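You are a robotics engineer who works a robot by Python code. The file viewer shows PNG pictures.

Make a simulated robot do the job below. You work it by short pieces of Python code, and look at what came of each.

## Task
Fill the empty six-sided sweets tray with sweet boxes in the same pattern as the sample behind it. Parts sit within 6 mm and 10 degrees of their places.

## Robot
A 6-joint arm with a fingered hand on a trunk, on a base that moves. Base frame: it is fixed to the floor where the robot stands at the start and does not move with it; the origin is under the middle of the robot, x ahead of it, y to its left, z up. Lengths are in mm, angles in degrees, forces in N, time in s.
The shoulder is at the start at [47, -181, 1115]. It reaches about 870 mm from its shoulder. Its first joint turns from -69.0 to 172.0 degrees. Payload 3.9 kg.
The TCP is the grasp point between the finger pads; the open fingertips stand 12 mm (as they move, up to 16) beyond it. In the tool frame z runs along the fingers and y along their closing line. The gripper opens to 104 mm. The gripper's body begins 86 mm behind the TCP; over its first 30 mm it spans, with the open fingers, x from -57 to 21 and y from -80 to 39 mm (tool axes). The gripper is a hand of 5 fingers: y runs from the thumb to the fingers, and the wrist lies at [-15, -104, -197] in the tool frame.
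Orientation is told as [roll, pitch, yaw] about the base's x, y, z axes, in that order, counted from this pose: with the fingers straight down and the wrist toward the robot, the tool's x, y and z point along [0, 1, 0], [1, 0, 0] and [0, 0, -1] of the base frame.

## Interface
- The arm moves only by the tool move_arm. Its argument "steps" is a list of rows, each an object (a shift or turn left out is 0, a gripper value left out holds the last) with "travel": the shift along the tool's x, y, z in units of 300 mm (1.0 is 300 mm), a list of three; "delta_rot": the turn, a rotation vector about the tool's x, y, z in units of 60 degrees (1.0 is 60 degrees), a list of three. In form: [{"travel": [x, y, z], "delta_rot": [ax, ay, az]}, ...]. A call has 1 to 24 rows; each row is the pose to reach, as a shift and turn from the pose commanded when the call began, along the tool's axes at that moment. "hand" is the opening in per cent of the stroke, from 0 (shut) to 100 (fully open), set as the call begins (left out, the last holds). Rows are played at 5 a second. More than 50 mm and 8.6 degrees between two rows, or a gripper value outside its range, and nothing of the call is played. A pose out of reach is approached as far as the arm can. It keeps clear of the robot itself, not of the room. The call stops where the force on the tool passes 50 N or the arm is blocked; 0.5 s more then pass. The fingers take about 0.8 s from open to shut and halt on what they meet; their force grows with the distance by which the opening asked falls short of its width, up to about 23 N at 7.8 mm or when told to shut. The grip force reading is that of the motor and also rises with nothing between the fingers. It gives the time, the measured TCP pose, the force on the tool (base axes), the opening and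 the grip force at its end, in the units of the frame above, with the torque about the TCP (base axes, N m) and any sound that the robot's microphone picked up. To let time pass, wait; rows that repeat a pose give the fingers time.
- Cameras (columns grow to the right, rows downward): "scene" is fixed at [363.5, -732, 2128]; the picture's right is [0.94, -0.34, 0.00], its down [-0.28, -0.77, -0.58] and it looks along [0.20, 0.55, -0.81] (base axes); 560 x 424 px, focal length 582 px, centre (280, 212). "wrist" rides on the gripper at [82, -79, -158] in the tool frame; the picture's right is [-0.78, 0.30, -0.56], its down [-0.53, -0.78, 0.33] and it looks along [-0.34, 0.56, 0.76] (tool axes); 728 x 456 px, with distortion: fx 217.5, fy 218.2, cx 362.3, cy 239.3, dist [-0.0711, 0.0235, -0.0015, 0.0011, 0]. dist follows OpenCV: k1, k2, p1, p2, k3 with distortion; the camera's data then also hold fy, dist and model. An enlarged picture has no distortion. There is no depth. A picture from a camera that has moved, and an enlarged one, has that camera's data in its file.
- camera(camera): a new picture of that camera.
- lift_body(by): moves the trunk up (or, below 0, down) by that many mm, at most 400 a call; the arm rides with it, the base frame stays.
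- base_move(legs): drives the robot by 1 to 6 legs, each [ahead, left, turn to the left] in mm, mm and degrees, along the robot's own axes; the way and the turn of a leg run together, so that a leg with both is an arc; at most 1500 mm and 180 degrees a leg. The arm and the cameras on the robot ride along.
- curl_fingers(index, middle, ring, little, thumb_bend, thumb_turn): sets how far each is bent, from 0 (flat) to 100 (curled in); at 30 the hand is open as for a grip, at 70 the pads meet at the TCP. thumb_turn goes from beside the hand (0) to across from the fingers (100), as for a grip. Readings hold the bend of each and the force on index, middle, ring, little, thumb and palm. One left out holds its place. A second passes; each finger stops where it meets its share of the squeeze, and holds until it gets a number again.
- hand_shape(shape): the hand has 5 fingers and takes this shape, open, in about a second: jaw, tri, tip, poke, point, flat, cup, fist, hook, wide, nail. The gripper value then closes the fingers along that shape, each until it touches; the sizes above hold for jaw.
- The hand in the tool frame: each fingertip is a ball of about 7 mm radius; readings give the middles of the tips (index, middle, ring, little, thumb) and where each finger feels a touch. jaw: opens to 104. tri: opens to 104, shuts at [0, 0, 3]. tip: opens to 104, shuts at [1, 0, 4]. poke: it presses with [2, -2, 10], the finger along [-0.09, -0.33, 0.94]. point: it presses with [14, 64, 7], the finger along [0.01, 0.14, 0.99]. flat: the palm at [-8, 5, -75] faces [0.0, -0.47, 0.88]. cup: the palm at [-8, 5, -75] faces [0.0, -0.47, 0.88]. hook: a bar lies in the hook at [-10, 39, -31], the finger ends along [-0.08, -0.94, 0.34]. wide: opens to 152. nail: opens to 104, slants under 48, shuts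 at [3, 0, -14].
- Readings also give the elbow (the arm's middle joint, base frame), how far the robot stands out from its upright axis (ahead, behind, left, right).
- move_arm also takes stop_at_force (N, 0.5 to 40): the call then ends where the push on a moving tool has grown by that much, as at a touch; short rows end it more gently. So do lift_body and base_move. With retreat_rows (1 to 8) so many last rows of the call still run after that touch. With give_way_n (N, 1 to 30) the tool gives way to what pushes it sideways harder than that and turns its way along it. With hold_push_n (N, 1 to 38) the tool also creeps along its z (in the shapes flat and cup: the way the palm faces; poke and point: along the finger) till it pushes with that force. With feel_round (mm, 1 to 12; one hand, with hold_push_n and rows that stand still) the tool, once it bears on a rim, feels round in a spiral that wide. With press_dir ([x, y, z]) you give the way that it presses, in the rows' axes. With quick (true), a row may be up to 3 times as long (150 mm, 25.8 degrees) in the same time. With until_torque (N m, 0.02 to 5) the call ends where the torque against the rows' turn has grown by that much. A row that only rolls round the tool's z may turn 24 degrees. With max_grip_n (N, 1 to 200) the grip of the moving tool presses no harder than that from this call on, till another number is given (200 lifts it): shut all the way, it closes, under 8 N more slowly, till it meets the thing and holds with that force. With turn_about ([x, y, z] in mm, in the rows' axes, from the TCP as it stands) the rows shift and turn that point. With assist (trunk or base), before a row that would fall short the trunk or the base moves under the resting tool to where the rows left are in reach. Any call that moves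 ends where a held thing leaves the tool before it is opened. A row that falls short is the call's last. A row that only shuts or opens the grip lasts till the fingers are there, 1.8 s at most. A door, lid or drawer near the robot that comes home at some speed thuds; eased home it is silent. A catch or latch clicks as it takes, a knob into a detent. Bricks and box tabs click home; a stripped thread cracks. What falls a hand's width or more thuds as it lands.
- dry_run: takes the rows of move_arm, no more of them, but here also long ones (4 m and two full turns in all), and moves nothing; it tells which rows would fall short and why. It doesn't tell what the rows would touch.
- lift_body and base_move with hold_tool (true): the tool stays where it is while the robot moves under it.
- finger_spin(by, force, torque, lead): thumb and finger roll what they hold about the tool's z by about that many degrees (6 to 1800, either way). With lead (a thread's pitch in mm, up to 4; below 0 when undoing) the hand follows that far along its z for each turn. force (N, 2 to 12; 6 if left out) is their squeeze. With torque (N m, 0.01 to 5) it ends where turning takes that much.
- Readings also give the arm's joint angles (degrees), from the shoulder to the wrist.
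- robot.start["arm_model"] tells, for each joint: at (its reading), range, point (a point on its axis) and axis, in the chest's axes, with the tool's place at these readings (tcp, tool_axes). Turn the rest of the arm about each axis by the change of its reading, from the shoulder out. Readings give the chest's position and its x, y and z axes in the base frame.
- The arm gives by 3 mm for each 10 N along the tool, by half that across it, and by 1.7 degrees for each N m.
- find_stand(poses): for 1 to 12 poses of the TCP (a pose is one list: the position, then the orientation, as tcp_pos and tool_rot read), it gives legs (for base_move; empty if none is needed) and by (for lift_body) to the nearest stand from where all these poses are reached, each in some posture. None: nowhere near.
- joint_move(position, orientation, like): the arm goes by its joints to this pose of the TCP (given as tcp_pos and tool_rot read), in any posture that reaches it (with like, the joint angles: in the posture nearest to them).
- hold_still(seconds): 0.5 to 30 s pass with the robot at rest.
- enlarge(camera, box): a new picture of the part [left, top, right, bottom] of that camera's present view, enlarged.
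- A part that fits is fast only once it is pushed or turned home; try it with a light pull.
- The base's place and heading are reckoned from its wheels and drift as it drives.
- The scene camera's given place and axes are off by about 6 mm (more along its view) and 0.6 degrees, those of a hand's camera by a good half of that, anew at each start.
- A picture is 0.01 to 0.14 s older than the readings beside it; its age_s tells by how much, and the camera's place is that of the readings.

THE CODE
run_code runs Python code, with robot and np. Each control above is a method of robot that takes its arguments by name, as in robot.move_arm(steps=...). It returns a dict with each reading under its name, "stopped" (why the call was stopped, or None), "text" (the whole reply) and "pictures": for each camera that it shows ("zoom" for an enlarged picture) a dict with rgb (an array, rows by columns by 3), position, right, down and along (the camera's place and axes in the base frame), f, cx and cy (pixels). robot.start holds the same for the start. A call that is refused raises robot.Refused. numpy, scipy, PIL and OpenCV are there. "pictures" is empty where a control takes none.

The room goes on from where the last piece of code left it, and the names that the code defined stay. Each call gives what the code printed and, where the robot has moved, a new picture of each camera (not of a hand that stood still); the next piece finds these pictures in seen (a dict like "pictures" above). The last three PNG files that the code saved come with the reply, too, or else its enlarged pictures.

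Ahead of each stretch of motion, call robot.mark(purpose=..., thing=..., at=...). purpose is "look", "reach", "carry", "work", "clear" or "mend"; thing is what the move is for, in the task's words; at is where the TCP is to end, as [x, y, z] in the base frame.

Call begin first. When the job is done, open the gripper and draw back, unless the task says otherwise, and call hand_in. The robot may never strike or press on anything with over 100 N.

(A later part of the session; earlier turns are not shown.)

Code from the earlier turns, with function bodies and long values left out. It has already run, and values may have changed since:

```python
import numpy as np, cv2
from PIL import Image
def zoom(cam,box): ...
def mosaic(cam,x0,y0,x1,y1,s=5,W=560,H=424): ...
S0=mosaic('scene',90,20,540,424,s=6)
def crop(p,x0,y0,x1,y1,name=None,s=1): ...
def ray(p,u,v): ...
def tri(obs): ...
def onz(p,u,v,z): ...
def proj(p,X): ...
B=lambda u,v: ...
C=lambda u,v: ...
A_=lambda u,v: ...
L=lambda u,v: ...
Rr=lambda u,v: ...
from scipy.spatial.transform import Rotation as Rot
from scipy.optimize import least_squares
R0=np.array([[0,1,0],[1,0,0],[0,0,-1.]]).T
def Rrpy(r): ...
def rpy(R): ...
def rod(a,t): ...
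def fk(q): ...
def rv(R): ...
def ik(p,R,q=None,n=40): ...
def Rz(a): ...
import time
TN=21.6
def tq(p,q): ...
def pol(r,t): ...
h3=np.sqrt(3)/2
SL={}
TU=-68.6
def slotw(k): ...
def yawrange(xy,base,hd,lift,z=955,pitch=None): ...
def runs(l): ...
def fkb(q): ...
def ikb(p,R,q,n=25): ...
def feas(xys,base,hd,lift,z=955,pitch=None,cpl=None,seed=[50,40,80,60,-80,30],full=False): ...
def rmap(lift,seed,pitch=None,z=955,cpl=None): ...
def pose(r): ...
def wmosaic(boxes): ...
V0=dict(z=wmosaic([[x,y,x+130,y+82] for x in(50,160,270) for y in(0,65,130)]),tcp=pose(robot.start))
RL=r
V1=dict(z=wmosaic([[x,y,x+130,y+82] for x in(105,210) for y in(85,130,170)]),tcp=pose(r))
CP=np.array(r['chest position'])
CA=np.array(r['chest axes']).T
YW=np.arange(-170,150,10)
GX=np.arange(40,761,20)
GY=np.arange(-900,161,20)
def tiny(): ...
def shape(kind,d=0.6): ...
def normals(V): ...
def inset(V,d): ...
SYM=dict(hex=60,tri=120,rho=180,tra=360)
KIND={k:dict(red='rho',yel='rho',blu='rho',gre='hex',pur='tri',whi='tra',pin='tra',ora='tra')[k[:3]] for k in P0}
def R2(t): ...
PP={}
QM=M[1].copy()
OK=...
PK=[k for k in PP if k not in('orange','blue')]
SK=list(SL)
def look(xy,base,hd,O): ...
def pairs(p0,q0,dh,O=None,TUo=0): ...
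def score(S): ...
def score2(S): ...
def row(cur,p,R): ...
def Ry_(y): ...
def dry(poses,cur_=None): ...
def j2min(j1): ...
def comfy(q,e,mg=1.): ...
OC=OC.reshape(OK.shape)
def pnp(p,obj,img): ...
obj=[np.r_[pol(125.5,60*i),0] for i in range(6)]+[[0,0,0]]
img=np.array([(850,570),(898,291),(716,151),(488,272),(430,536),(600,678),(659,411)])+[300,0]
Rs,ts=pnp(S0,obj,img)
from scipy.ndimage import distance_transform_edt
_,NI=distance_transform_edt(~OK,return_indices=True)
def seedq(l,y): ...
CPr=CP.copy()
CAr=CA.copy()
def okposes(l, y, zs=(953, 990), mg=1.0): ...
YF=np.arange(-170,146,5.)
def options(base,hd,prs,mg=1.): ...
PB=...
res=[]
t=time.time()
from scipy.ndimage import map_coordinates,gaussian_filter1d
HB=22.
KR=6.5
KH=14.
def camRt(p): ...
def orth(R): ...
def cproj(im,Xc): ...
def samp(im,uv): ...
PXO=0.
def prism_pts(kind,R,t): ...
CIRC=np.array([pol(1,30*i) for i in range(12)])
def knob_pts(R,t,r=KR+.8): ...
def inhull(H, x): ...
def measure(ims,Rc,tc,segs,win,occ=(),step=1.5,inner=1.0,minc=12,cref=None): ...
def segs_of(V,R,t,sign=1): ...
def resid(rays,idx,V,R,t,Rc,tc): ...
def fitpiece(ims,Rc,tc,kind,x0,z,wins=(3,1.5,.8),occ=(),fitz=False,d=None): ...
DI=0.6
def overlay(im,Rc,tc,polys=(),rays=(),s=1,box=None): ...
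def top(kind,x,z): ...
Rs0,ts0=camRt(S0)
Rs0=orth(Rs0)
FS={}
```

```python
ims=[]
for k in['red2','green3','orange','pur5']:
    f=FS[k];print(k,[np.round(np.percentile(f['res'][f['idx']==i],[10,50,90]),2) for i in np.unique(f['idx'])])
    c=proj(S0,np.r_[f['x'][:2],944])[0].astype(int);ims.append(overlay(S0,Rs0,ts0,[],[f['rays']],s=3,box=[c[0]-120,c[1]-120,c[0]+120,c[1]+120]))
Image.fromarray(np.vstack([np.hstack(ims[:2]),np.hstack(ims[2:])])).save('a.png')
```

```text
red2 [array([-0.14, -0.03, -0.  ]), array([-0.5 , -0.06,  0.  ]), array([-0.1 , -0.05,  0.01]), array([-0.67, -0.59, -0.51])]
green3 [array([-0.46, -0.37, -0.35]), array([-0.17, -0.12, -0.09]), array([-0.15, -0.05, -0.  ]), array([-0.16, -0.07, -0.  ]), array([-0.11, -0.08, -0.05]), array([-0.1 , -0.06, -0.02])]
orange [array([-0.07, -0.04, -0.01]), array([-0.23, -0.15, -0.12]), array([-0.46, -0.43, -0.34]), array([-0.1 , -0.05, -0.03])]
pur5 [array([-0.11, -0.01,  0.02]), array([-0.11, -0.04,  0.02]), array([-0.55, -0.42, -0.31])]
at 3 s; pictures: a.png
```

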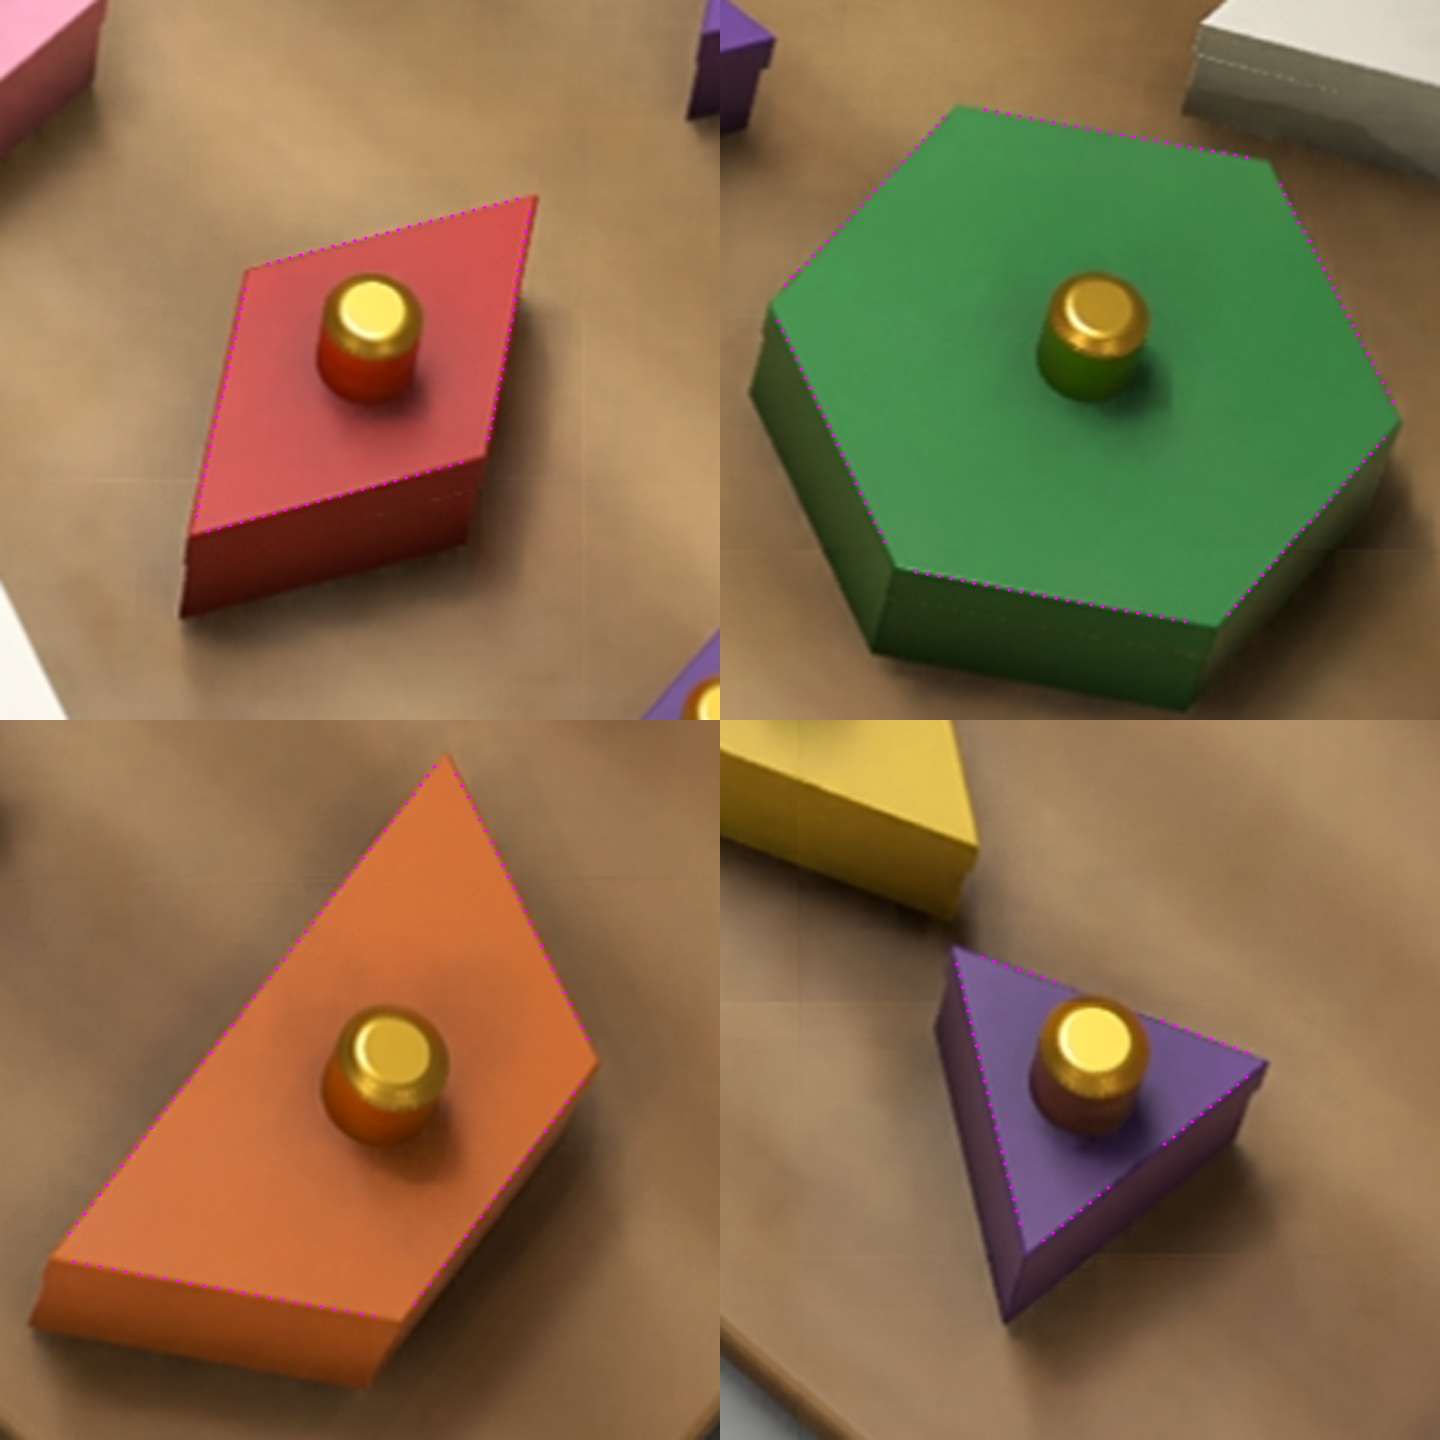

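```python
from scipy.sparse import lil_matrix
def rvm(v): return Rot.from_rotvec(np.radians(v)).as_matrix()
def compress(rays,idx,nmin=5):
    o=[]
    for i in np.unique(idx):
        P=rays[idx==i,:2]
        if len(P)<nmin:continue
        l=cv2.fitLine((P*1000).astype(np.float32),cv2.DIST_HUBER,0.3,1e-4,1e-4).ravel().astype(float);d=l[:2];c=l[2:]/1000
        s=(P-c)@d;e=np.abs((P-c)@[-d[1],d[0]]);g=e<max(3*np.median(e),1e-4)
        if g.sum()<nmin:continue
        m,sd=s[g].mean(),s[g].std()
        w=min(1,np.sqrt(g.sum()/14))
        for sg in(-1,1):o.append((i,np.r_[c+d*(m+sg*sd),1],w))
    return o
CAL=dict(scene=np.zeros(6),wrist=np.zeros(6))
def apply(Rc,tc,d): return Rc@rvm(d[3:]),tc+Rc@d[:3]
def mkview(ims,typ,stand=0,**kw):
    R,t=camRt(ims[0]);return dict(ims=ims,R=orth(R),t=t,typ=typ,stand=stand,d=np.zeros(6),obs={},**kw)
ST={0:np.zeros(3)}   # reckoned frame of a stand -> world
def vpose(v):
    R,t=apply(v['R'],v['t'],CAL[v['typ']]);R,t=apply(R,t,v['d'])
    if v['typ']=='wrist':
        s=ST[v['stand']];R=Rz(s[2])@R;t=Rz(s[2])@t+np.r_[s[:2],0]
    return R,t
OBJ={k:dict(kind=KIND[k],x=FS[k]['x'][:3].copy(),on='board') for k in PP}
G=dict(board=944.,tray=943.,a=42.,d=.7)
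def opose(o): return Rz(o['x'][2]),np.r_[o['x'][:2],G[o['on']]]
def oshape(kind): return inset(shape(kind,0)*G['a']/42,G['d'])
def observe(v,keys,win,extra=()):
    Rc,tc=vpose(v)
    for k in keys:
        o=OBJ[k];R,t=opose(o);occ=[knob_pts(R,t)]+list(extra)
        for k2,o2 in OBJ.items():
            if k2!=k and k2 in keys and np.linalg.norm(o2['x'][:2]-o['x'][:2])<90:occ.append(knob_pts(*opose(o2)))
        rays,idx=measure(v['ims'],Rc,tc,segs_of(oshape(o['kind']),R,t),win,occ=occ)
        v['obs'][k]=compress(rays,idx) if len(idx) else []
def coarse(v,keys,rng=14):
    # search an xy shift of the camera that puts most gradient on the predicted edges
    Rc,tc=vpose(v);X=[];Nn=[]
    for k in keys:
        for A,B_,N in segs_of(oshape(OBJ[k]['kind']),*opose(OBJ[k])):
            for s in np.linspace(.15,.85,6):X.append(A+s*(B_-A));Nn.append(N)
    X=np.array(X);Nn=np.array(Nn);best=[]
    sh=np.array([(dx,dy,0) for dx in np.arange(-rng,rng+.1,1) for dy in np.arange(-rng,rng+.1,1)]);tot=np.zeros(len(sh))
    for im in v['ims']:
        h,w=im['rgb'].shape[:2];Xc=(X-tc)@Rc;uv=cproj(im,Xc);m=(Xc[:,2]>20)&(uv[:,0]>0)&(uv[:,0]<w)&(uv[:,1]>0)&(uv[:,1]<h)
        if m.sum()<3:continue
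        f=lambda o:samp(im,cproj(im,((X[m][None]+o*Nn[m][None]+sh[:,None]-tc)@Rc).reshape(-1,3)).reshape(len(sh),-1,2))
        tot+=np.sqrt(np.linalg.norm(f(1.)-f(-1.),axis=2)).sum(1)
    b=sh[tot.argmax()];v['d'][:3]-=b@Rc;return b,tot.max()/np.median(tot)
VW=[mkview([S0],'scene'),mkview(V0['z'],'wrist'),mkview(V1['z'],'wrist')]
for v in VW[1:]:print(coarse(v,list(OBJ)))
def fitview(v,keys,wins=(3,1.5,.8),sig=(10,1.)):
    for w in wins:
        observe(v,keys,w)
        rows=[(k,)+o for k in keys for o in v['obs'][k]]
        A=[];B_=[]
        for k,i,ry,wt in rows:
            s=segs_of(oshape(OBJ[k]['kind']),*opose(OBJ[k]))[i];A.append(s[0]);B_.append(s[1])
        A=np.array(A);B_=np.array(B_);ry=np.array([r_[2] for r_ in rows]);wt=np.array([r_[3] for r_ in rows])
        def f(d):
            v['d']=d;Rc,tc=vpose(v);a1=(A-tc)@Rc;b1=(B_-tc)@Rc;n=np.cross(a1,b1);n/=np.linalg.norm(n,axis=1)[:,None]
            return np.r_[wt*(ry*n).sum(1)/np.linalg.norm(ry,axis=1)*np.linalg.norm(a1+b1,axis=1)/2/.15,d[:3]/sig[0],d[3:]/sig[1]]
        s=least_squares(f,v['d'].copy(),loss='soft_l1');v['d']=s.x
    return len(rows),np.median(np.abs(s.fun[:-6]))*.15,s.x
for v in VW[1:]:print(fitview(v,list(OBJ)))
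observe(VW[0],list(OBJ),1.)
```

```text
(array([ 1., -3.,  0.]), np.float64(1.5113702103558395))
(array([ 3., -1.,  0.]), np.float64(1.6745372196341932))
(160, np.float64(0.09186045920992236), array([ -0.12,   1.52, -13.71,  -0.64,   0.22,   0.28]))
(184, np.float64(0.12688544452936337), array([  0.48,  -1.39, -14.36,  -0.83,   0.26,   0.26]))
at 3 s; pictures: none, as the robot has not moved
```

```python
TR=dict(x=np.array([495.4,285.5,-68.6]),ai=110.5,ao=116.5,zr=934.,zf=920.,zt=917.,rb=1.)
def tray_lines(T):
    # returns dict key-> (A,B,radius); hex edges i=0..5 between vertices 60i and 60(i+1)
    o={}
    for nm,ap,z,r_ in[('it',T['ai']+T['rb'],T['zr']-T['rb'],T['rb']),('ot',T['ao']-T['rb'],T['zr']-T['rb'],T['rb']),('if',T['ai'],T['zf'],0),('ob',T['ao']-T['rb'],T['zt']+T['rb'],T['rb'])]:
        V=np.array([np.r_[T['x'][:2]+pol(ap/h3,T['x'][2]+60*i),z] for i in range(6)])
        for i in range(6):o[nm,i]=(V[i],V[(i+1)%6],r_)
    return o
def BA(views,free_obj,fix=(),verbose=True,sv=(.3,.08),tray=False,sigma=.12):
    P=[] # (get,set,prior value,sigma,tag)
    def add(arr,pv,sg,tag):P.append((arr,np.array(pv,float),np.array(sg,float),tag))
    g=np.array([G['board'],G['tray'],G['a'],G['d']]);tr=np.r_[TR['x'],[TR[k] for k in('ai','ao','zr','zf','zt')]]
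    if 'scene' not in fix:add(CAL['scene'],np.zeros(6),[5,5,9,.5,.5,.5],('cal','scene'))
    if 'wrist' not in fix:add(CAL['wrist'],WPRI[0],WPRI[1],('cal','wrist'))
    if 'G' not in fix:add(g,[GP[0],g[1],42,.7],[GP[1],20,1,.3],('g',))
    if tray:add(tr,tr.copy(),[30,30,5,3,3,20,20,20],('tray',))
    for s in ST:
        if s!=CURST and any(v['stand']==s and v['typ']=='wrist' for v in views):add(ST[s],np.zeros(3),[30,30,3],('st',s))
    for i,v in enumerate(views):
        add(v['d'],np.zeros(6),([sv[0]]*3+[sv[1]]*3) if v['typ']=='wrist' else [.01]*3+[.001]*3,('v',i))
    for k in free_obj:add(OBJ[k]['x'],OBJ[k]['x'].copy(),[20,20,20],('o',k))
    rows=[(i,k)+o for i,v in enumerate(views) for k in v['obs'] for o in v['obs'][k] if k in OBJ or(k=='tray' and tray)]
    off=np.cumsum([0]+[len(p[0]) for p in P]);x0=np.concatenate([p[0] for p in P]);pv=np.concatenate([p[1] for p in P]);sg=np.concatenate([p[2] for p in P])
    VI=np.array([r_[0] for r_ in rows]);ry=np.array([r_[3] for r_ in rows]);ry/=np.linalg.norm(ry,axis=1)[:,None];wt=np.array([r_[4] for r_ in rows])
    ek=sorted({(r_[1],r_[2]) for r_ in rows},key=str);EI=np.array([ek.index((r_[1],r_[2])) for r_ in rows])
    def setx(x):
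        for p,o in zip(P,off):p[0][:]=x[o:o+len(p[0])]
        G['board'],G['tray'],G['a'],G['d']=g;TR['x']=tr[:3].copy()
        for k,v in zip(('ai','ao','zr','zf','zt'),tr[3:]):TR[k]=v
    def f(x):
        setx(x);ps=[vpose(v) for v in views];Rc=np.array([p[0] for p in ps])[VI];tc=np.array([p[1] for p in ps])[VI]
        sh={k:oshape(k) for k in SYM};W={};E=np.zeros((len(ek),7));tl=tray_lines(TR) if tray else None
        for j,(k,i) in enumerate(ek):
            if k=='tray':A,B_,r_=tl[i[:2]];E[j]=np.r_[A,B_,r_*i[2]];continue
            if k not in W:
                o=OBJ[k];V=sh[o['kind']];W[k]=np.c_[V@R2(o['x'][2]).T+o['x'][:2],np.full(len(V),G[o['on']])]
            E[j,:3]=W[k][i];E[j,3:6]=W[k][(i+1)%len(W[k])]
        E=E[EI];a1=E[:,:3]-tc;b1=E[:,3:6]-tc;rw=np.einsum('nij,nj->ni',Rc,ry);e=b1-a1;n=np.cross(rw,e);n/=np.linalg.norm(n,axis=1)[:,None]
        return wt*((a1*n).sum(1)+E[:,6])/sigma
    Sp=np.zeros((len(rows),len(x0)),bool)
    for p,o in zip(P,off):
        t=p[3]
        m={'cal':lambda:[views[i]['typ']==t[1] for i in VI],'g':lambda:[r_[1]!='tray' for r_ in rows],'tray':lambda:[r_[1]=='tray' for r_ in rows],'st':lambda:[views[i]['typ']=='wrist' and views[i]['stand']==t[1] for i in VI],'v':lambda:VI==t[1],'o':lambda:[r_[1]==t[1] for r_ in rows]}[t[0]]()
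        Sp[np.array(m,bool),o:o+len(p[0])]=True
    groups={}
    for p,o in zip(P,off):
        for j in range(len(p[0])):groups.setdefault((p[3][0],j),[]).append(o+j)
    x=x0.copy()
    for it in range(12):
        r_=f(x);J=np.zeros(Sp.shape)
        for c in groups.values():
            y=x.copy();y[c]+=1e-4;d=(f(y)-r_)/1e-4;J[:,c]=d[:,None]*Sp[:,c]
        w=1/np.sqrt(1+(r_/1.5)**2) if it<5 else 1/(1+(r_/2.5)**2)
        H=J.T@(J*w[:,None])+np.diag(1/sg**2);dx=-np.linalg.solve(H,J.T@(w*r_)+(x-pv)/sg**2);x+=dx
        if np.abs(dx).max()<2e-3 and it>5:break
    r_=f(x);sd=np.sqrt(np.diag(np.linalg.inv(H)))
    if verbose:
        print('rows',len(rows),'mad',np.median(np.abs(r_))*sigma,'p95',np.percentile(np.abs(r_),95)*sigma)
        for p,o in zip(P,off):
            if p[3][0]!='o' and(p[3][0]!='v' or verbose>1):print(p[3],p[0],'+-',sd[o:o+len(p[0])])
    return rows,r_*sigma
CURST=0;WPRI=(np.zeros(6),[2.5,2.5,3.5,.3,.3,.3]);GP=[944,30]
BA(VW,list(OBJ),verbose=2)
for v in VW:observe(v,list(OBJ),.8)
BA(VW,list(OBJ),verbose=2);print({k:OBJ[k]['x'] for k in['red1','pur6']})
```

```text
rows 528 mad 0.06343330197471175 p95 0.21721315915654452
('cal', 'scene') [ 1.42  4.53  7.73  0.06  0.03 -0.6 ] +- [2.79 2.34 2.88 0.04 0.13 0.18]
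('cal', 'wrist') [-0.1   1.04 -4.18 -0.23  0.05 -0.05] +- [2.14 1.97 2.52 0.13 0.09 0.16]
('g',) [938.73 943.    41.91   0.59] +- [ 2.63 20.    0.09  0.02]
('v', 0) [ 0.  0.  0.  0.  0. -0.] +- [0.01 0.01 0.01 0.   0.   0.  ]
('v', 1) [ 0.17  0.05 -0.05  0.03 -0.02 -0.03] +- [0.26 0.25 0.28 0.06 0.06 0.06]
('v', 2) [-0.17 -0.04  0.02 -0.05  0.02  0.03] +- [0.26 0.25 0.28 0.06 0.06 0.06]
rows 530 mad 0.06164994426324455 p95 0.2114359756383844
('cal', 'scene') [ 1.99  4.24  7.47  0.07  0.05 -0.59] +- [2.79 2.34 2.88 0.04 0.13 0.18]
('cal', 'wrist') [-0.06  0.21 -3.61 -0.23  0.05 -0.03] +- [2.14 1.97 2.52 0.13 0.09 0.16]
('g',) [938.34 943.    41.96   0.6 ] +- [ 2.63 20.    0.09  0.02]
('v', 0) [ 0.  0.  0.  0.  0. -0.] +- [0.01 0.01 0.01 0.   0.   0.  ]
('v', 1) [ 0.14  0.01 -0.03  0.03 -0.02 -0.03] +- [0.26 0.25 0.28 0.06 0.06 0.06]
('v', 2) [-0.14 -0.    0.01 -0.04  0.02  0.03] +- [0.26 0.25 0.28 0.06 0.06 0.06]
{'red1': array([ 568.57,  -35.78, -150.5 ]), 'pur6': array([ 958.39, -161.43,   95.31])}
at 3 s; pictures: none, as the robot has not moved
```

```python
def observe_tray(v,win,occ=(),use=('it','ot','if','ob')):
    Rc,tc=vpose(v);tl=tray_lines(TR);segs=[];keys=[]
    for (nm,i),(A,B_,r_) in tl.items():
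        if nm not in use:continue
        No=np.r_[pol(1,TR['x'][2]+60*i+30),0];mid=(A+B_)/2;dv=tc-mid;side=(dv@No)/dv[2]
        if nm in('it','ob') and side<0.06:continue
        if nm in('ot','if') and side>-0.06:continue
        e=(B_-A)/np.linalg.norm(B_-A);n=np.cross(-dv,e);n/=np.linalg.norm(n)
        sd={'it':-No+[0,0,1],'ot':No+[0,0,1],'ob':No-[0,0,1],'if':No}[nm];sg=1 if n@sd>0 else -1
        m=e*(6 if nm in('it','ot') else 14)
        segs.append((A+m+r_*sg*n,B_-m+r_*sg*n,No if nm in('it','if') else -No));keys.append((nm,i,sg))
    rays,idx=measure(v['ims'],Rc,tc,segs,win,occ=occ,step=2.5,minc=6)
    v['obs']['tray']=[(keys[i],ry,w) for i,ry,w in compress(rays,idx)] if len(idx) else []
    v['trays']=rays
Rc,tc=vpose(VW[0]);Sx=dict(S0,position=tc,right=Rc[:,0],down=Rc[:,1],along=Rc[:,2])
T2=lambda u,v:(Sx,320+u/2,650+v/2)
Pq=np.array([onz(*T2(*q),929) for q in[(1000,815),(1215,378),(860,52),(300,130),(45,545),(387,907)]]);print(Pq.mean(0))
TR.update(x=np.r_[Pq.mean(0)[:2],-68],zr=929.,zf=914.,zt=911.)
for w in(4,2.5,1.2,1.):
    observe_tray(VW[0],w);rows,r_=BA(VW,list(OBJ),tray=True,verbose=w==1.)
print([(x[2],round(y,2)) for x,y in zip(rows,r_) if x[1]=='tray'])
Rc,tc=vpose(VW[0])
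Image.fromarray(overlay(S0,Rc,tc,[],[VW[0]['trays']],s=2,box=[320,650,960,1160])).save('a.png')
```

```text
[496.76 281.63 929.  ]
rows 554 mad 0.06468944757811812 p95 0.238309528845656
('cal', 'scene') [ 1.99  3.75  7.24  0.05  0.08 -0.61] +- [2.73 2.28 2.83 0.04 0.13 0.17]
('cal', 'wrist') [ 0.01 -0.2  -3.21 -0.22  0.06 -0.03] +- [2.13 1.96 2.5  0.13 0.09 0.16]
('g',) [938.17 943.    41.98   0.6 ] +- [ 2.61 20.    0.08  0.02]
('tray',) [495.25 266.72 -68.32 108.17 114.68 946.39 931.06 920.48] +- [3.2  8.65 0.22 0.92 0.98 9.78 9.9  9.99]
[(('it', 0, -1), np.float64(-0.21)), (('it', 0, -1), np.float64(-0.1)), (('it', 4, -1), np.float64(0.02)), (('it', 4, -1), np.float64(-0.09)), (('it', 5, -1), np.float64(0.13)), (('it', 5, -1), np.float64(0.1)), (('ot', 1, 1), np.float64(0.17)), (('ot', 1, 1), np.float64(0.24)), (('ot', 2, 1), np.float64(-0.24)), (('ot', 2, 1), np.float64(-0.25)), (('ot', 3, 1), np.float64(0.2)), (('ot', 3, 1), np.float64(0.08)), (('if', 1, 1), np.float64(0.05)), (('if', 1, 1), np.float64(0.12)), (('if', 2, 1), np.float64(-0.15)), (('if', 2, 1), np.float64(-0.08)), (('if', 3, 1), np.float64(0.15)), (('if', 3, 1), np.float64(0.03)), (('ob', 0, 1), np.float64(-0.9)), (('ob', 0, 1), np.float64(-0.74)), (('ob', 4, 1), np.float64(-0.49)), (('ob', 4, 1), np.float64(-0.74)), (('ob', 5, 1), np.float64(0.41)), (('ob', 5, 1), np.float64(0.07))]
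at 3 s; pictures: a.png
```

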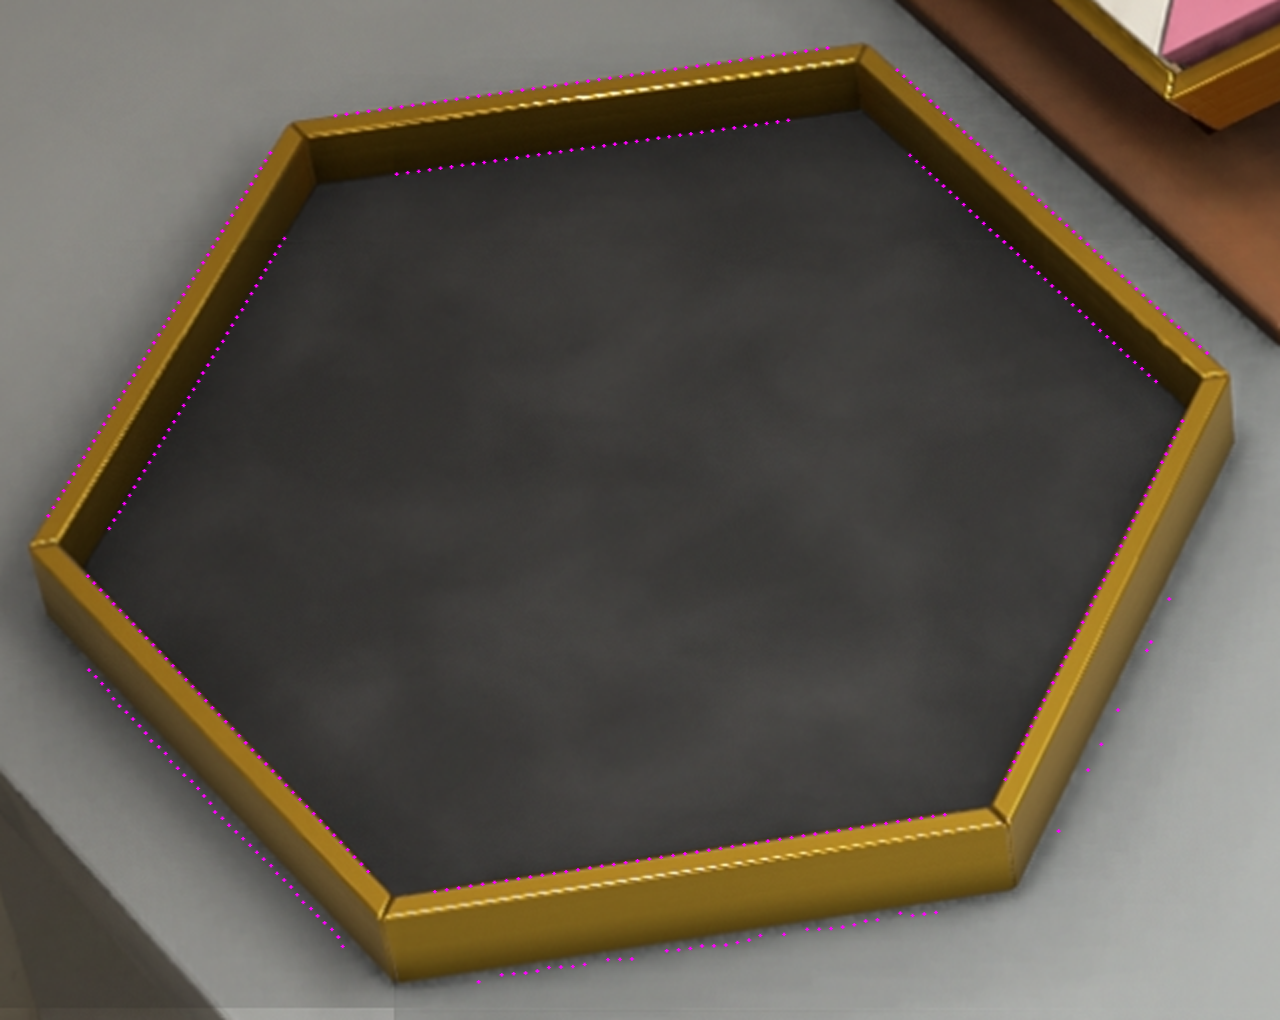

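```python
from scipy.spatial.transform import Slerp
CMD=[np.array(RL['tcp_pos'],float),Rrpy(RL['tool_rot'])]
LOG=[]
def line_rows(p0,R0_,p1,R1,vmax=45,wmax=8):
    n=int(np.ceil(max(np.linalg.norm(p1-p0)/vmax,np.degrees(np.linalg.norm(rv(R0_.T@R1)))/wmax,1)))
    sl=Slerp([0,1],Rot.from_matrix([R0_,R1]))
    return [(p0+(p1-p0)*s,sl(s).as_matrix()) for s in np.arange(1,n+1)/n]
def play(poses,**kw):
    global CMD,LAST
    r=robot.move_arm(steps=[row(CMD,p,R) for p,R in poses],**kw);LAST=r
    if r['stopped'] is None: CMD=[np.array(poses[-1][0],float),poses[-1][1]]
    else: print('STOPPED',r['stopped']);CMD=list(pose(r))
    LOG.append((r['time_s'],poses[-1],pose(r),r['stopped']))
    return r
robot.mark(purpose='reach',thing='green six-sided sweet box',at=[671,65,1120])
r=robot.hand_shape(shape='tip');print(r['text'])
tg=(np.array([490,-370,1120.]),Ry_(0))
ps=line_rows(*CMD,*tg)
print(robot.dry_run(steps=[row(CMD,*p) for p in ps])['text'])
r=play(ps,hand=28);print(r['text'])
```

```text
time_s: 4.0
tcp_pos: [437.9, -376.0, 1318.3]
tool_rot: [-0.1, -4.4, 0.3]
ft_force: [-0.3, 0.0, -0.7]
ft_torque: [0.0, 0.0, -0.01]
gripper_width: 97.8
grasp_force: 0.0
shape: tip
bend: [31.0, 90.0, 93.0, 92.0, 33.0, 97.0]
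finger forces: [0.0, 0.0, 0.1, 0.0, 0.0, 0.1]
fingertips: [[-0.8, 57.5, 2.7], [-8.6, -4.0, -43.1], [-25.0, -8.2, -51.7], [-37.0, -9.0, -54.4], [0.2, -59.9, 1.8]]
joint angles: [49.7, 51.9, 0.0, 122.9, 60.9, -116.8, 28.2]
elbow: [183.4, -444.3, 1227.1]
trunk travel left (down, up): [-440.0, 17.0]
robot x, y, heading: [0.8, -0.9, -0.1]
stands out: [505.0, 284.0, 284.0, 526.0]
chest position: [-29.1, -4.3, 1335.6]
chest axes: [[1.0, 0.0, -0.002], [0.0, 1.0, 0.0036], [0.002, -0.0036, 1.0]]
every row is in reach
fingertips at the last pose, as now bent (base frame): [[549.0, -369.0, 1123.0], [487.0, -378.0, 1168.0], [484.0, -394.0, 1177.0], [482.0, -406.0, 1181.0], [432.0, -368.0, 1123.0]]
time_s: 6.3
tcp_pos: [490.1, -367.0, 1124.7]
tool_rot: [0.0, -0.4, 0.0]
ft_force: [-0.4, 0.2, -0.4]
ft_torque: [0.0, 0.0, 0.04]
gripper_width: 29.9
grasp_force: 0.0
shape: tip
bend: [58.0, 93.0, 95.0, 96.0, 57.0, 100.0]
finger forces: [0.0, 0.1, 0.1, 0.0, 0.0, 0.0]
fingertips: [[-0.2, 21.0, 3.7], [-9.3, -3.7, -47.8], [-24.6, -6.9, -55.9], [-36.4, -8.0, -61.1], [1.3, -23.3, 2.7]]
joint angles: [25.7, 37.9, 0.0, 116.2, 37.3, -99.1, 15.7]
elbow: [149.8, -383.9, 1113.3]
joints allow a turn about the tool's z of: [60.0, -70.0]
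trunk travel left (down, up): [-440.0, 17.0]
robot x, y, heading: [0.8, -0.9, -0.1]
stands out: [537.0, 284.0, 284.0, 463.0]
chest position: [-28.9, -5.2, 1335.5]
chest axes: [[1.0, 0.0, -0.0022], [0.0, 1.0, 0.0032], [0.0022, -0.0032, 1.0]]
at 6 s; pictures: scene, wrist
```

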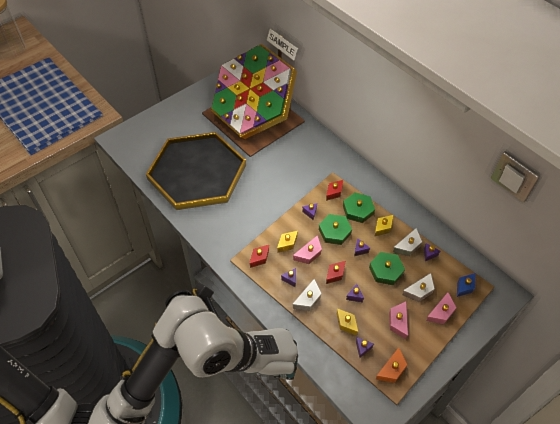

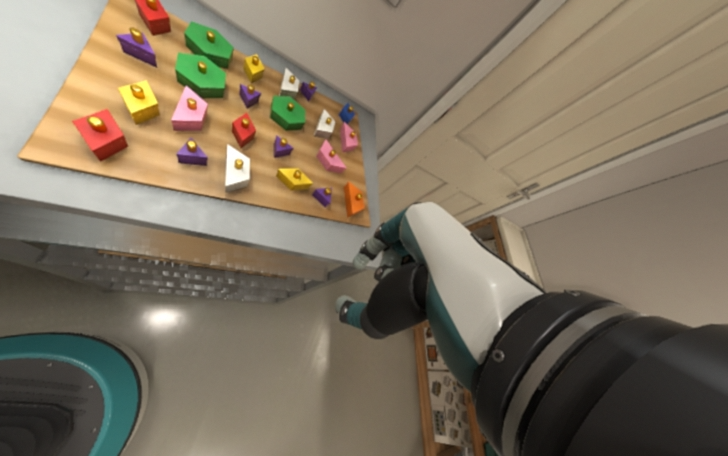

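```python
import re,json
rng=np.random.default_rng(0)
def sync(n=8):
    global CMD
    F=np.array(LAST['fingertips']);A=[];Bv=[]
    for i in range(n):
        d=rng.normal(size=3);d*=(2500 if i%2 else 2000)/np.linalg.norm(d)
        if i%2: d=-dl*1.01+rng.uniform(-1,1,3)
        dl=d
        t=robot.dry_run(steps=[dict(travel=(d/300).tolist())])['text']
        W=np.array(json.loads(re.search(r'base frame\): (\[\[.*?\]\])',t).group(1)));A.append(F+d);Bv.append(W)
    A=np.vstack(A);Bv=np.vstack(Bv);R=orth((Bv-Bv.mean(0)).T@(A-A.mean(0)));p=Bv.mean(0)-R@A.mean(0)
    old=CMD;CMD=[p,R];print('sync',p,rpy(R),'shift',p-old[0],'rms',np.std(A@R.T+p-Bv).round(2),'meas-cmd',pose(LAST)[0]-p,np.array(LAST['tool_rot'])-rpy(R))
sync();sync()
V2=mkview(wmosaic([[x,y,x+130,y+82] for x in(60,160,260) for y in(0,65,130)]),'wrist');VW.append(V2)
tiny()
```

```text
Traceback (most recent call last):
  File "code29", line 14, in <module>
    sync();sync()
    ~~~~^^
  File "code29", line 10, in sync
    t=robot.dry_run(steps=[dict(travel=(d/300).tolist())])['text']
      ~~~~~~~~~~~~~^^^^^^^^^^^^^^^^^^^^^^^^^^^^^^^^^^^^^^^
Refused: 6.411757857375857 is not a number from -5 to 5
at 6 s; pictures: none, as the robot has not moved
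```

```python
def sync(n=8):
    global CMD
    F=np.array(LAST['fingertips']);A=[];Bv=[]
    for i in range(n):
        d=np.array([[1,1,1],[1,-1,-1],[-1,1,-1],[-1,-1,1]][i%4])*(1 if i<4 else -1)*700+rng.uniform(-5,5,3)
        t=robot.dry_run(steps=[dict(travel=(d/300).tolist())])['text']
        W=np.array(json.loads(re.search(r'base frame\): (\[\[.*?\]\])',t).group(1)));A.append(F+d);Bv.append(W)
    A=np.vstack(A);Bv=np.vstack(Bv);R=orth((Bv-Bv.mean(0)).T@(A-A.mean(0)));p=Bv.mean(0)-R@A.mean(0)
    old=CMD;CMD=[p,R];print('sync',p,rpy(R),'shift',p-old[0],'rms',np.std(A@R.T+p-Bv).round(2),'meas-cmd',pose(LAST)[0]-p,np.array(LAST['tool_rot'])-rpy(R))
t=time.time();sync();sync();print(time.time()-t)
V2=mkview(wmosaic([[x,y,x+130,y+82] for x in(60,160,260) for y in(0,65,130)]),'wrist');VW.append(V2);print(time.time()-t)
tiny()
```

```text
sync [ 491.43 -368.34 1124.36] [ 0.07 -0.36 -0.1 ] shift [1.43 1.66 4.36] rms 0.39 meas-cmd [-1.33  1.34  0.34] [-0.07 -0.04  0.1 ]
sync [ 491.43 -368.56 1124.43] [ 0.07 -0.36 -0.09] shift [-0.01 -0.21  0.06] rms 0.41 meas-cmd [-1.33  1.56  0.27] [-0.07 -0.04  0.09]
19.02176523208618
30.60729694366455
at 6 s; pictures: scene, wrist, t.png
```

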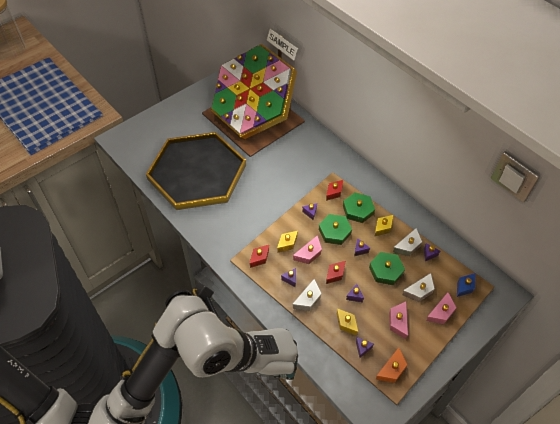

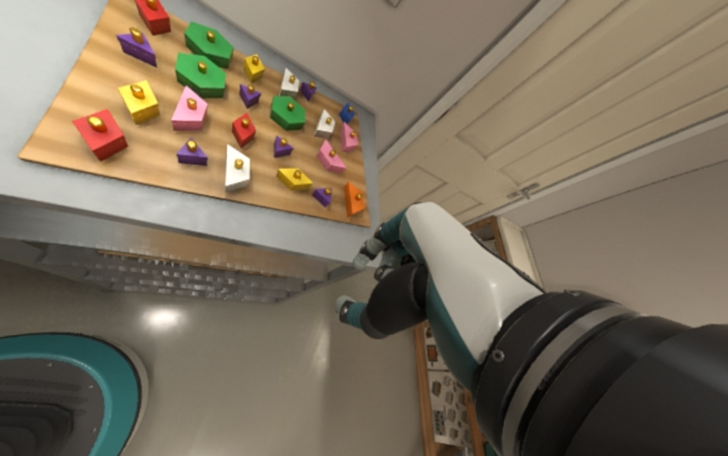

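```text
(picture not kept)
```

```python
def leg_to(r,xy,hd):
    x,y,h=r['robot x, y, heading'];th=hd-h;d=R2(-h)@(np.array(xy)-[x,y])
    k=np.sinc(np.radians(th)/2/np.pi);v=R2(-th/2)@d/k
    return [float(v[0]),float(v[1]),float(th)]
lg=leg_to(LAST,tq(37,-235)+[3,0],TN+43);print(lg)
robot.mark(purpose='reach',thing='green six-sided sweet box',at=[665,80,1124])
LAST=r=robot.base_move(legs=[lg]);print(r['text'])
```

```text
[-4.987415735364389, -251.34585561769134, 64.69999999999999]
time_s: 9.6
tcp_pos: [662.3, 86.3, 1125.0]
tool_rot: [0.0, -0.3, 64.7]
ft_force: [0.4, 0.4, -0.3]
ft_torque: [-0.06, 0.03, 0.0]
gripper_width: 29.9
grasp_force: 0.2
shape: tip
bend: [58.0, 93.0, 95.0, 96.0, 57.0, 100.0]
finger forces: [0.1, 0.0, 0.0, 0.0, 0.1, 0.1]
fingertips: [[-0.2, 21.0, 3.7], [-9.3, -3.7, -47.8], [-24.6, -6.9, -55.9], [-36.4, -8.0, -61.1], [1.3, -23.3, 2.7]]
joint angles: [25.8, 37.7, 0.0, 116.2, 37.2, -99.2, 15.7]
elbow: [532.8, -231.0, 1115.2]
trunk travel left (down, up): [-439.0, 19.0]
robot x, y, heading: [120.2, -201.9, 65.0]
stands out: [537.0, 296.0, 294.0, 461.0]
chest position: [111.7, -229.9, 1335.4]
chest axes: [[0.4265, 0.9045, -0.0021], [-0.9045, 0.4265, 0.0027], [0.0033, 0.0008, 1.0]]
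at 10 s; pictures: scene, wrist
```

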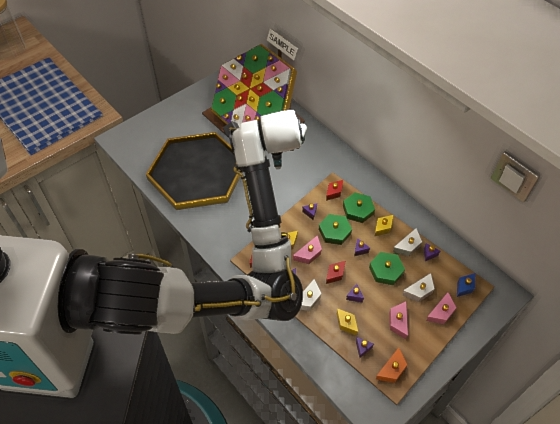

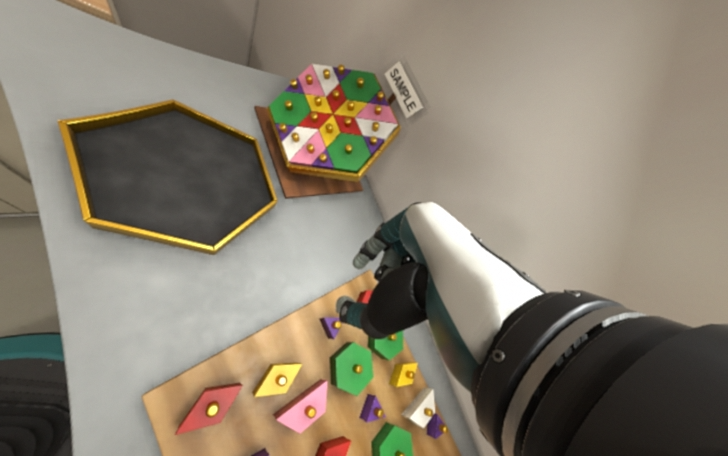

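```python
t=time.time()
zs=wmosaic([[50,85,180,180],[150,85,290,180],[50,165,180,262],[150,165,290,262],[170,350,340,456],[315,300,455,390],[315,370,455,456]])
zsm=zoom('wrist',[255,50,430,190]);Image.fromarray(zsm['rgb']).save('b.png')
print([round(z['f']) for z in zs],time.time()-t)
ST[1]=np.zeros(3);CURST=1
V3=mkview(zs,'wrist',stand=1);VW.append(V3)
allk=list(OBJ)
print(coarse(V2,allk),fitview(V2,allk))
k3=['red1','yel1','pink1','green1','yel2','pur3','white3']
print(coarse(V3,k3,20),fitview(V3,k3))
dV3=V3['d'].copy()
# shift world to the present reckoned frame
BA(VW,allk,verbose=2)
TR.update(x=np.r_[Pq.mean(0)[:2]+ST[0][:2],-68.3+ST[0][2]],zr=930.,zf=915.,zt=911.,ai=109.8,ao=116.2)
observe_tray(VW[0],2.5,use=('it','ot','if'))
Rc,tc=vpose(V3)
tl=tray_lines(TR)
o=[overlay(z,Rc,tc,[np.array([tl[nm,i][0] for i in range(6)]) for nm in('it','ot','if')]) for z in zs[:4]]
Image.fromarray(np.vstack([np.hstack(o[:2]),np.hstack(o[2:])])).save('a.png')
```

```text
[975, 965, 964, 967, 843, 1030, 1036] 13.120638370513916
(array([-2., -1.,  0.]), np.float64(3.1894824498091476)) (182, np.float64(0.06244670728529312), array([ 0.09, -1.47,  0.19,  0.09,  0.04, -0.09]))
(array([-3., -2.,  0.]), np.float64(3.212997757531325)) (58, np.float64(0.06347827533219923), array([ 3.34, -3.34,  1.92, -0.21,  0.06,  0.3 ]))
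rows 770 mad 0.06075079772188985 p95 0.22096928803798388
('cal', 'scene') [ 4.4   6.52  6.64  0.07 -0.1  -0.69] +- [3.04 2.15 3.02 0.04 0.12 0.16]
('cal', 'wrist') [ 0.63 -1.29 -3.24 -0.37  0.13  0.11] +- [2.08 2.03 2.68 0.11 0.08 0.15]
('g',) [938.69 943.    41.9    0.59] +- [ 2.6  20.    0.08  0.02]
('st', 0) [-4.16 -5.4   0.4 ] +- [2.51 2.69 0.09]
('v', 0) [ 0.  0.  0.  0. -0. -0.] +- [0.01 0.01 0.01 0.   0.   0.  ]
('v', 1) [ 0.02  0.62 -0.09  0.01 -0.02 -0.  ] +- [0.21 0.2  0.21 0.04 0.04 0.04]
('v', 2) [-0.31  0.25  0.15 -0.09  0.02  0.04] +- [0.25 0.23 0.27 0.04 0.04 0.04]
('v', 3) [ 0.05 -0.72  0.24  0.07  0.03 -0.06] +- [0.21 0.2  0.19 0.04 0.04 0.04]
('v', 4) [ 0.24 -0.17 -0.31 -0.01 -0.02  0.03] +- [0.28 0.29 0.27 0.07 0.05 0.07]
at 10 s; pictures: b.png, a.png
```

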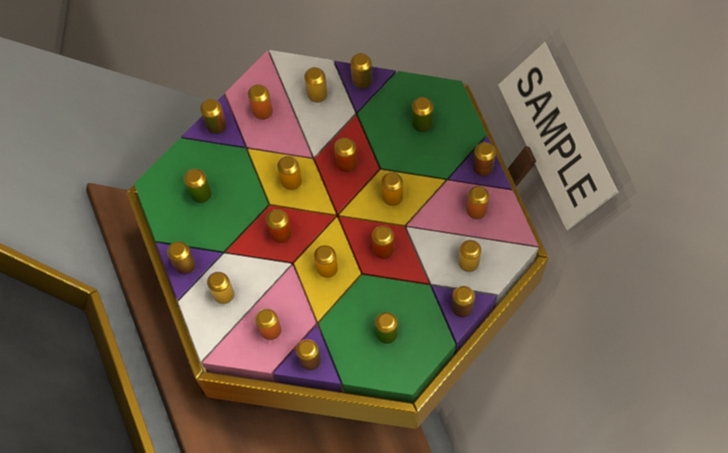

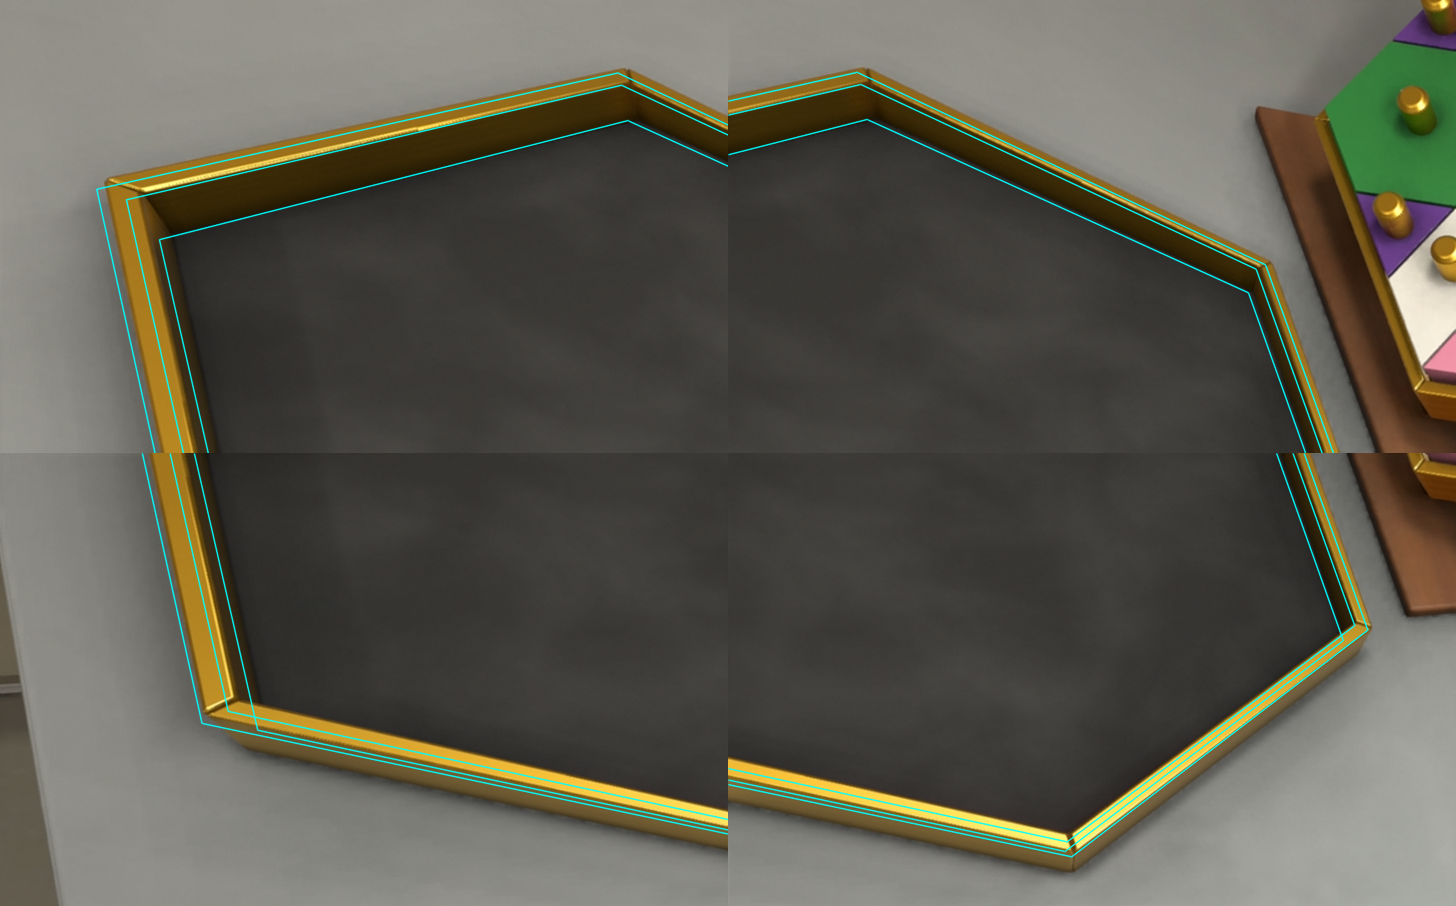

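```python
TR['x'][:2]+=[2,2.5];TR['zr']=932.;TR['zf']=916.
U=('it','ot','if')
for w in(3,2,1.2,1.):
    for v in(VW[0],V3):observe_tray(v,w,use=U)
    rows,r_=BA(VW,allk,tray=True,verbose=w==1.)
print([(x[0],x[2][:2],float(round(y,2))) for x,y in zip(rows,r_) if x[1]=='tray'])
Rc,tc=vpose(V3)
o=[overlay(z,Rc,tc,[],[V3['trays']]) for z in zs[:4]]
Image.fromarray(np.vstack([np.hstack(o[:2]),np.hstack(o[2:])])).save('a.png')
```

```text
rows 808 mad 0.06270512680387712 p95 0.23368109698554665
('cal', 'scene') [ 1.91  5.84  4.18  0.01 -0.01 -0.74] +- [2.98 2.07 2.96 0.03 0.11 0.16]
('cal', 'wrist') [ 0.44 -0.4  -5.4  -0.33  0.14  0.07] +- [2.06 2.02 2.62 0.11 0.08 0.15]
('g',) [940.13 943.    41.91   0.6 ] +- [ 2.54 20.    0.08  0.02]
('tray',) [492.6  275.46 -68.2  109.88 115.5  932.71 915.89 911.  ] +- [ 2.5   2.36  0.2   0.21  0.23  2.56  2.56 20.  ]
('st', 0) [-2.99 -7.08  0.35] +- [2.49 2.67 0.09]
[(0, ('it', 0), -0.12), (0, ('it', 0), 0.03), (0, ('it', 4), 0.06), (0, ('it', 4), 0.01), (0, ('it', 5), -0.03), (0, ('it', 5), -0.01), (0, ('ot', 1), 0.07), (0, ('ot', 1), 0.05), (0, ('ot', 2), -0.1), (0, ('ot', 2), -0.14), (0, ('ot', 3), 0.02), (0, ('ot', 3), -0.14), (0, ('if', 1), 0.22), (0, ('if', 1), 0.23), (0, ('if', 2), -0.19), (0, ('if', 2), -0.15), (0, ('if', 3), 0.2), (0, ('if', 3), 0.07), (4, ('it', 0), -0.28), (4, ('it', 0), -0.23), (4, ('it', 5), -0.09), (4, ('it', 5), -0.15), (4, ('ot', 1), -0.01), (4, ('ot', 1), 0.19), (4, ('ot', 2), -0.02), (4, ('ot', 2), -0.02), (4, ('ot', 3), -0.12), (4, ('ot', 3), -0.01), (4, ('ot', 4), 0.07), (4, ('ot', 4), 0.06), (4, ('if', 1), 0.39), (4, ('if', 1), 0.44), (4, ('if', 2), -0.18), (4, ('if', 2), -0.16), (4, ('if', 3), -0.07), (4, ('if', 3), 0.02), (4, ('if', 4), 0.61), (4, ('if', 4), 0.55)]
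at 10 s; pictures: a.png
```

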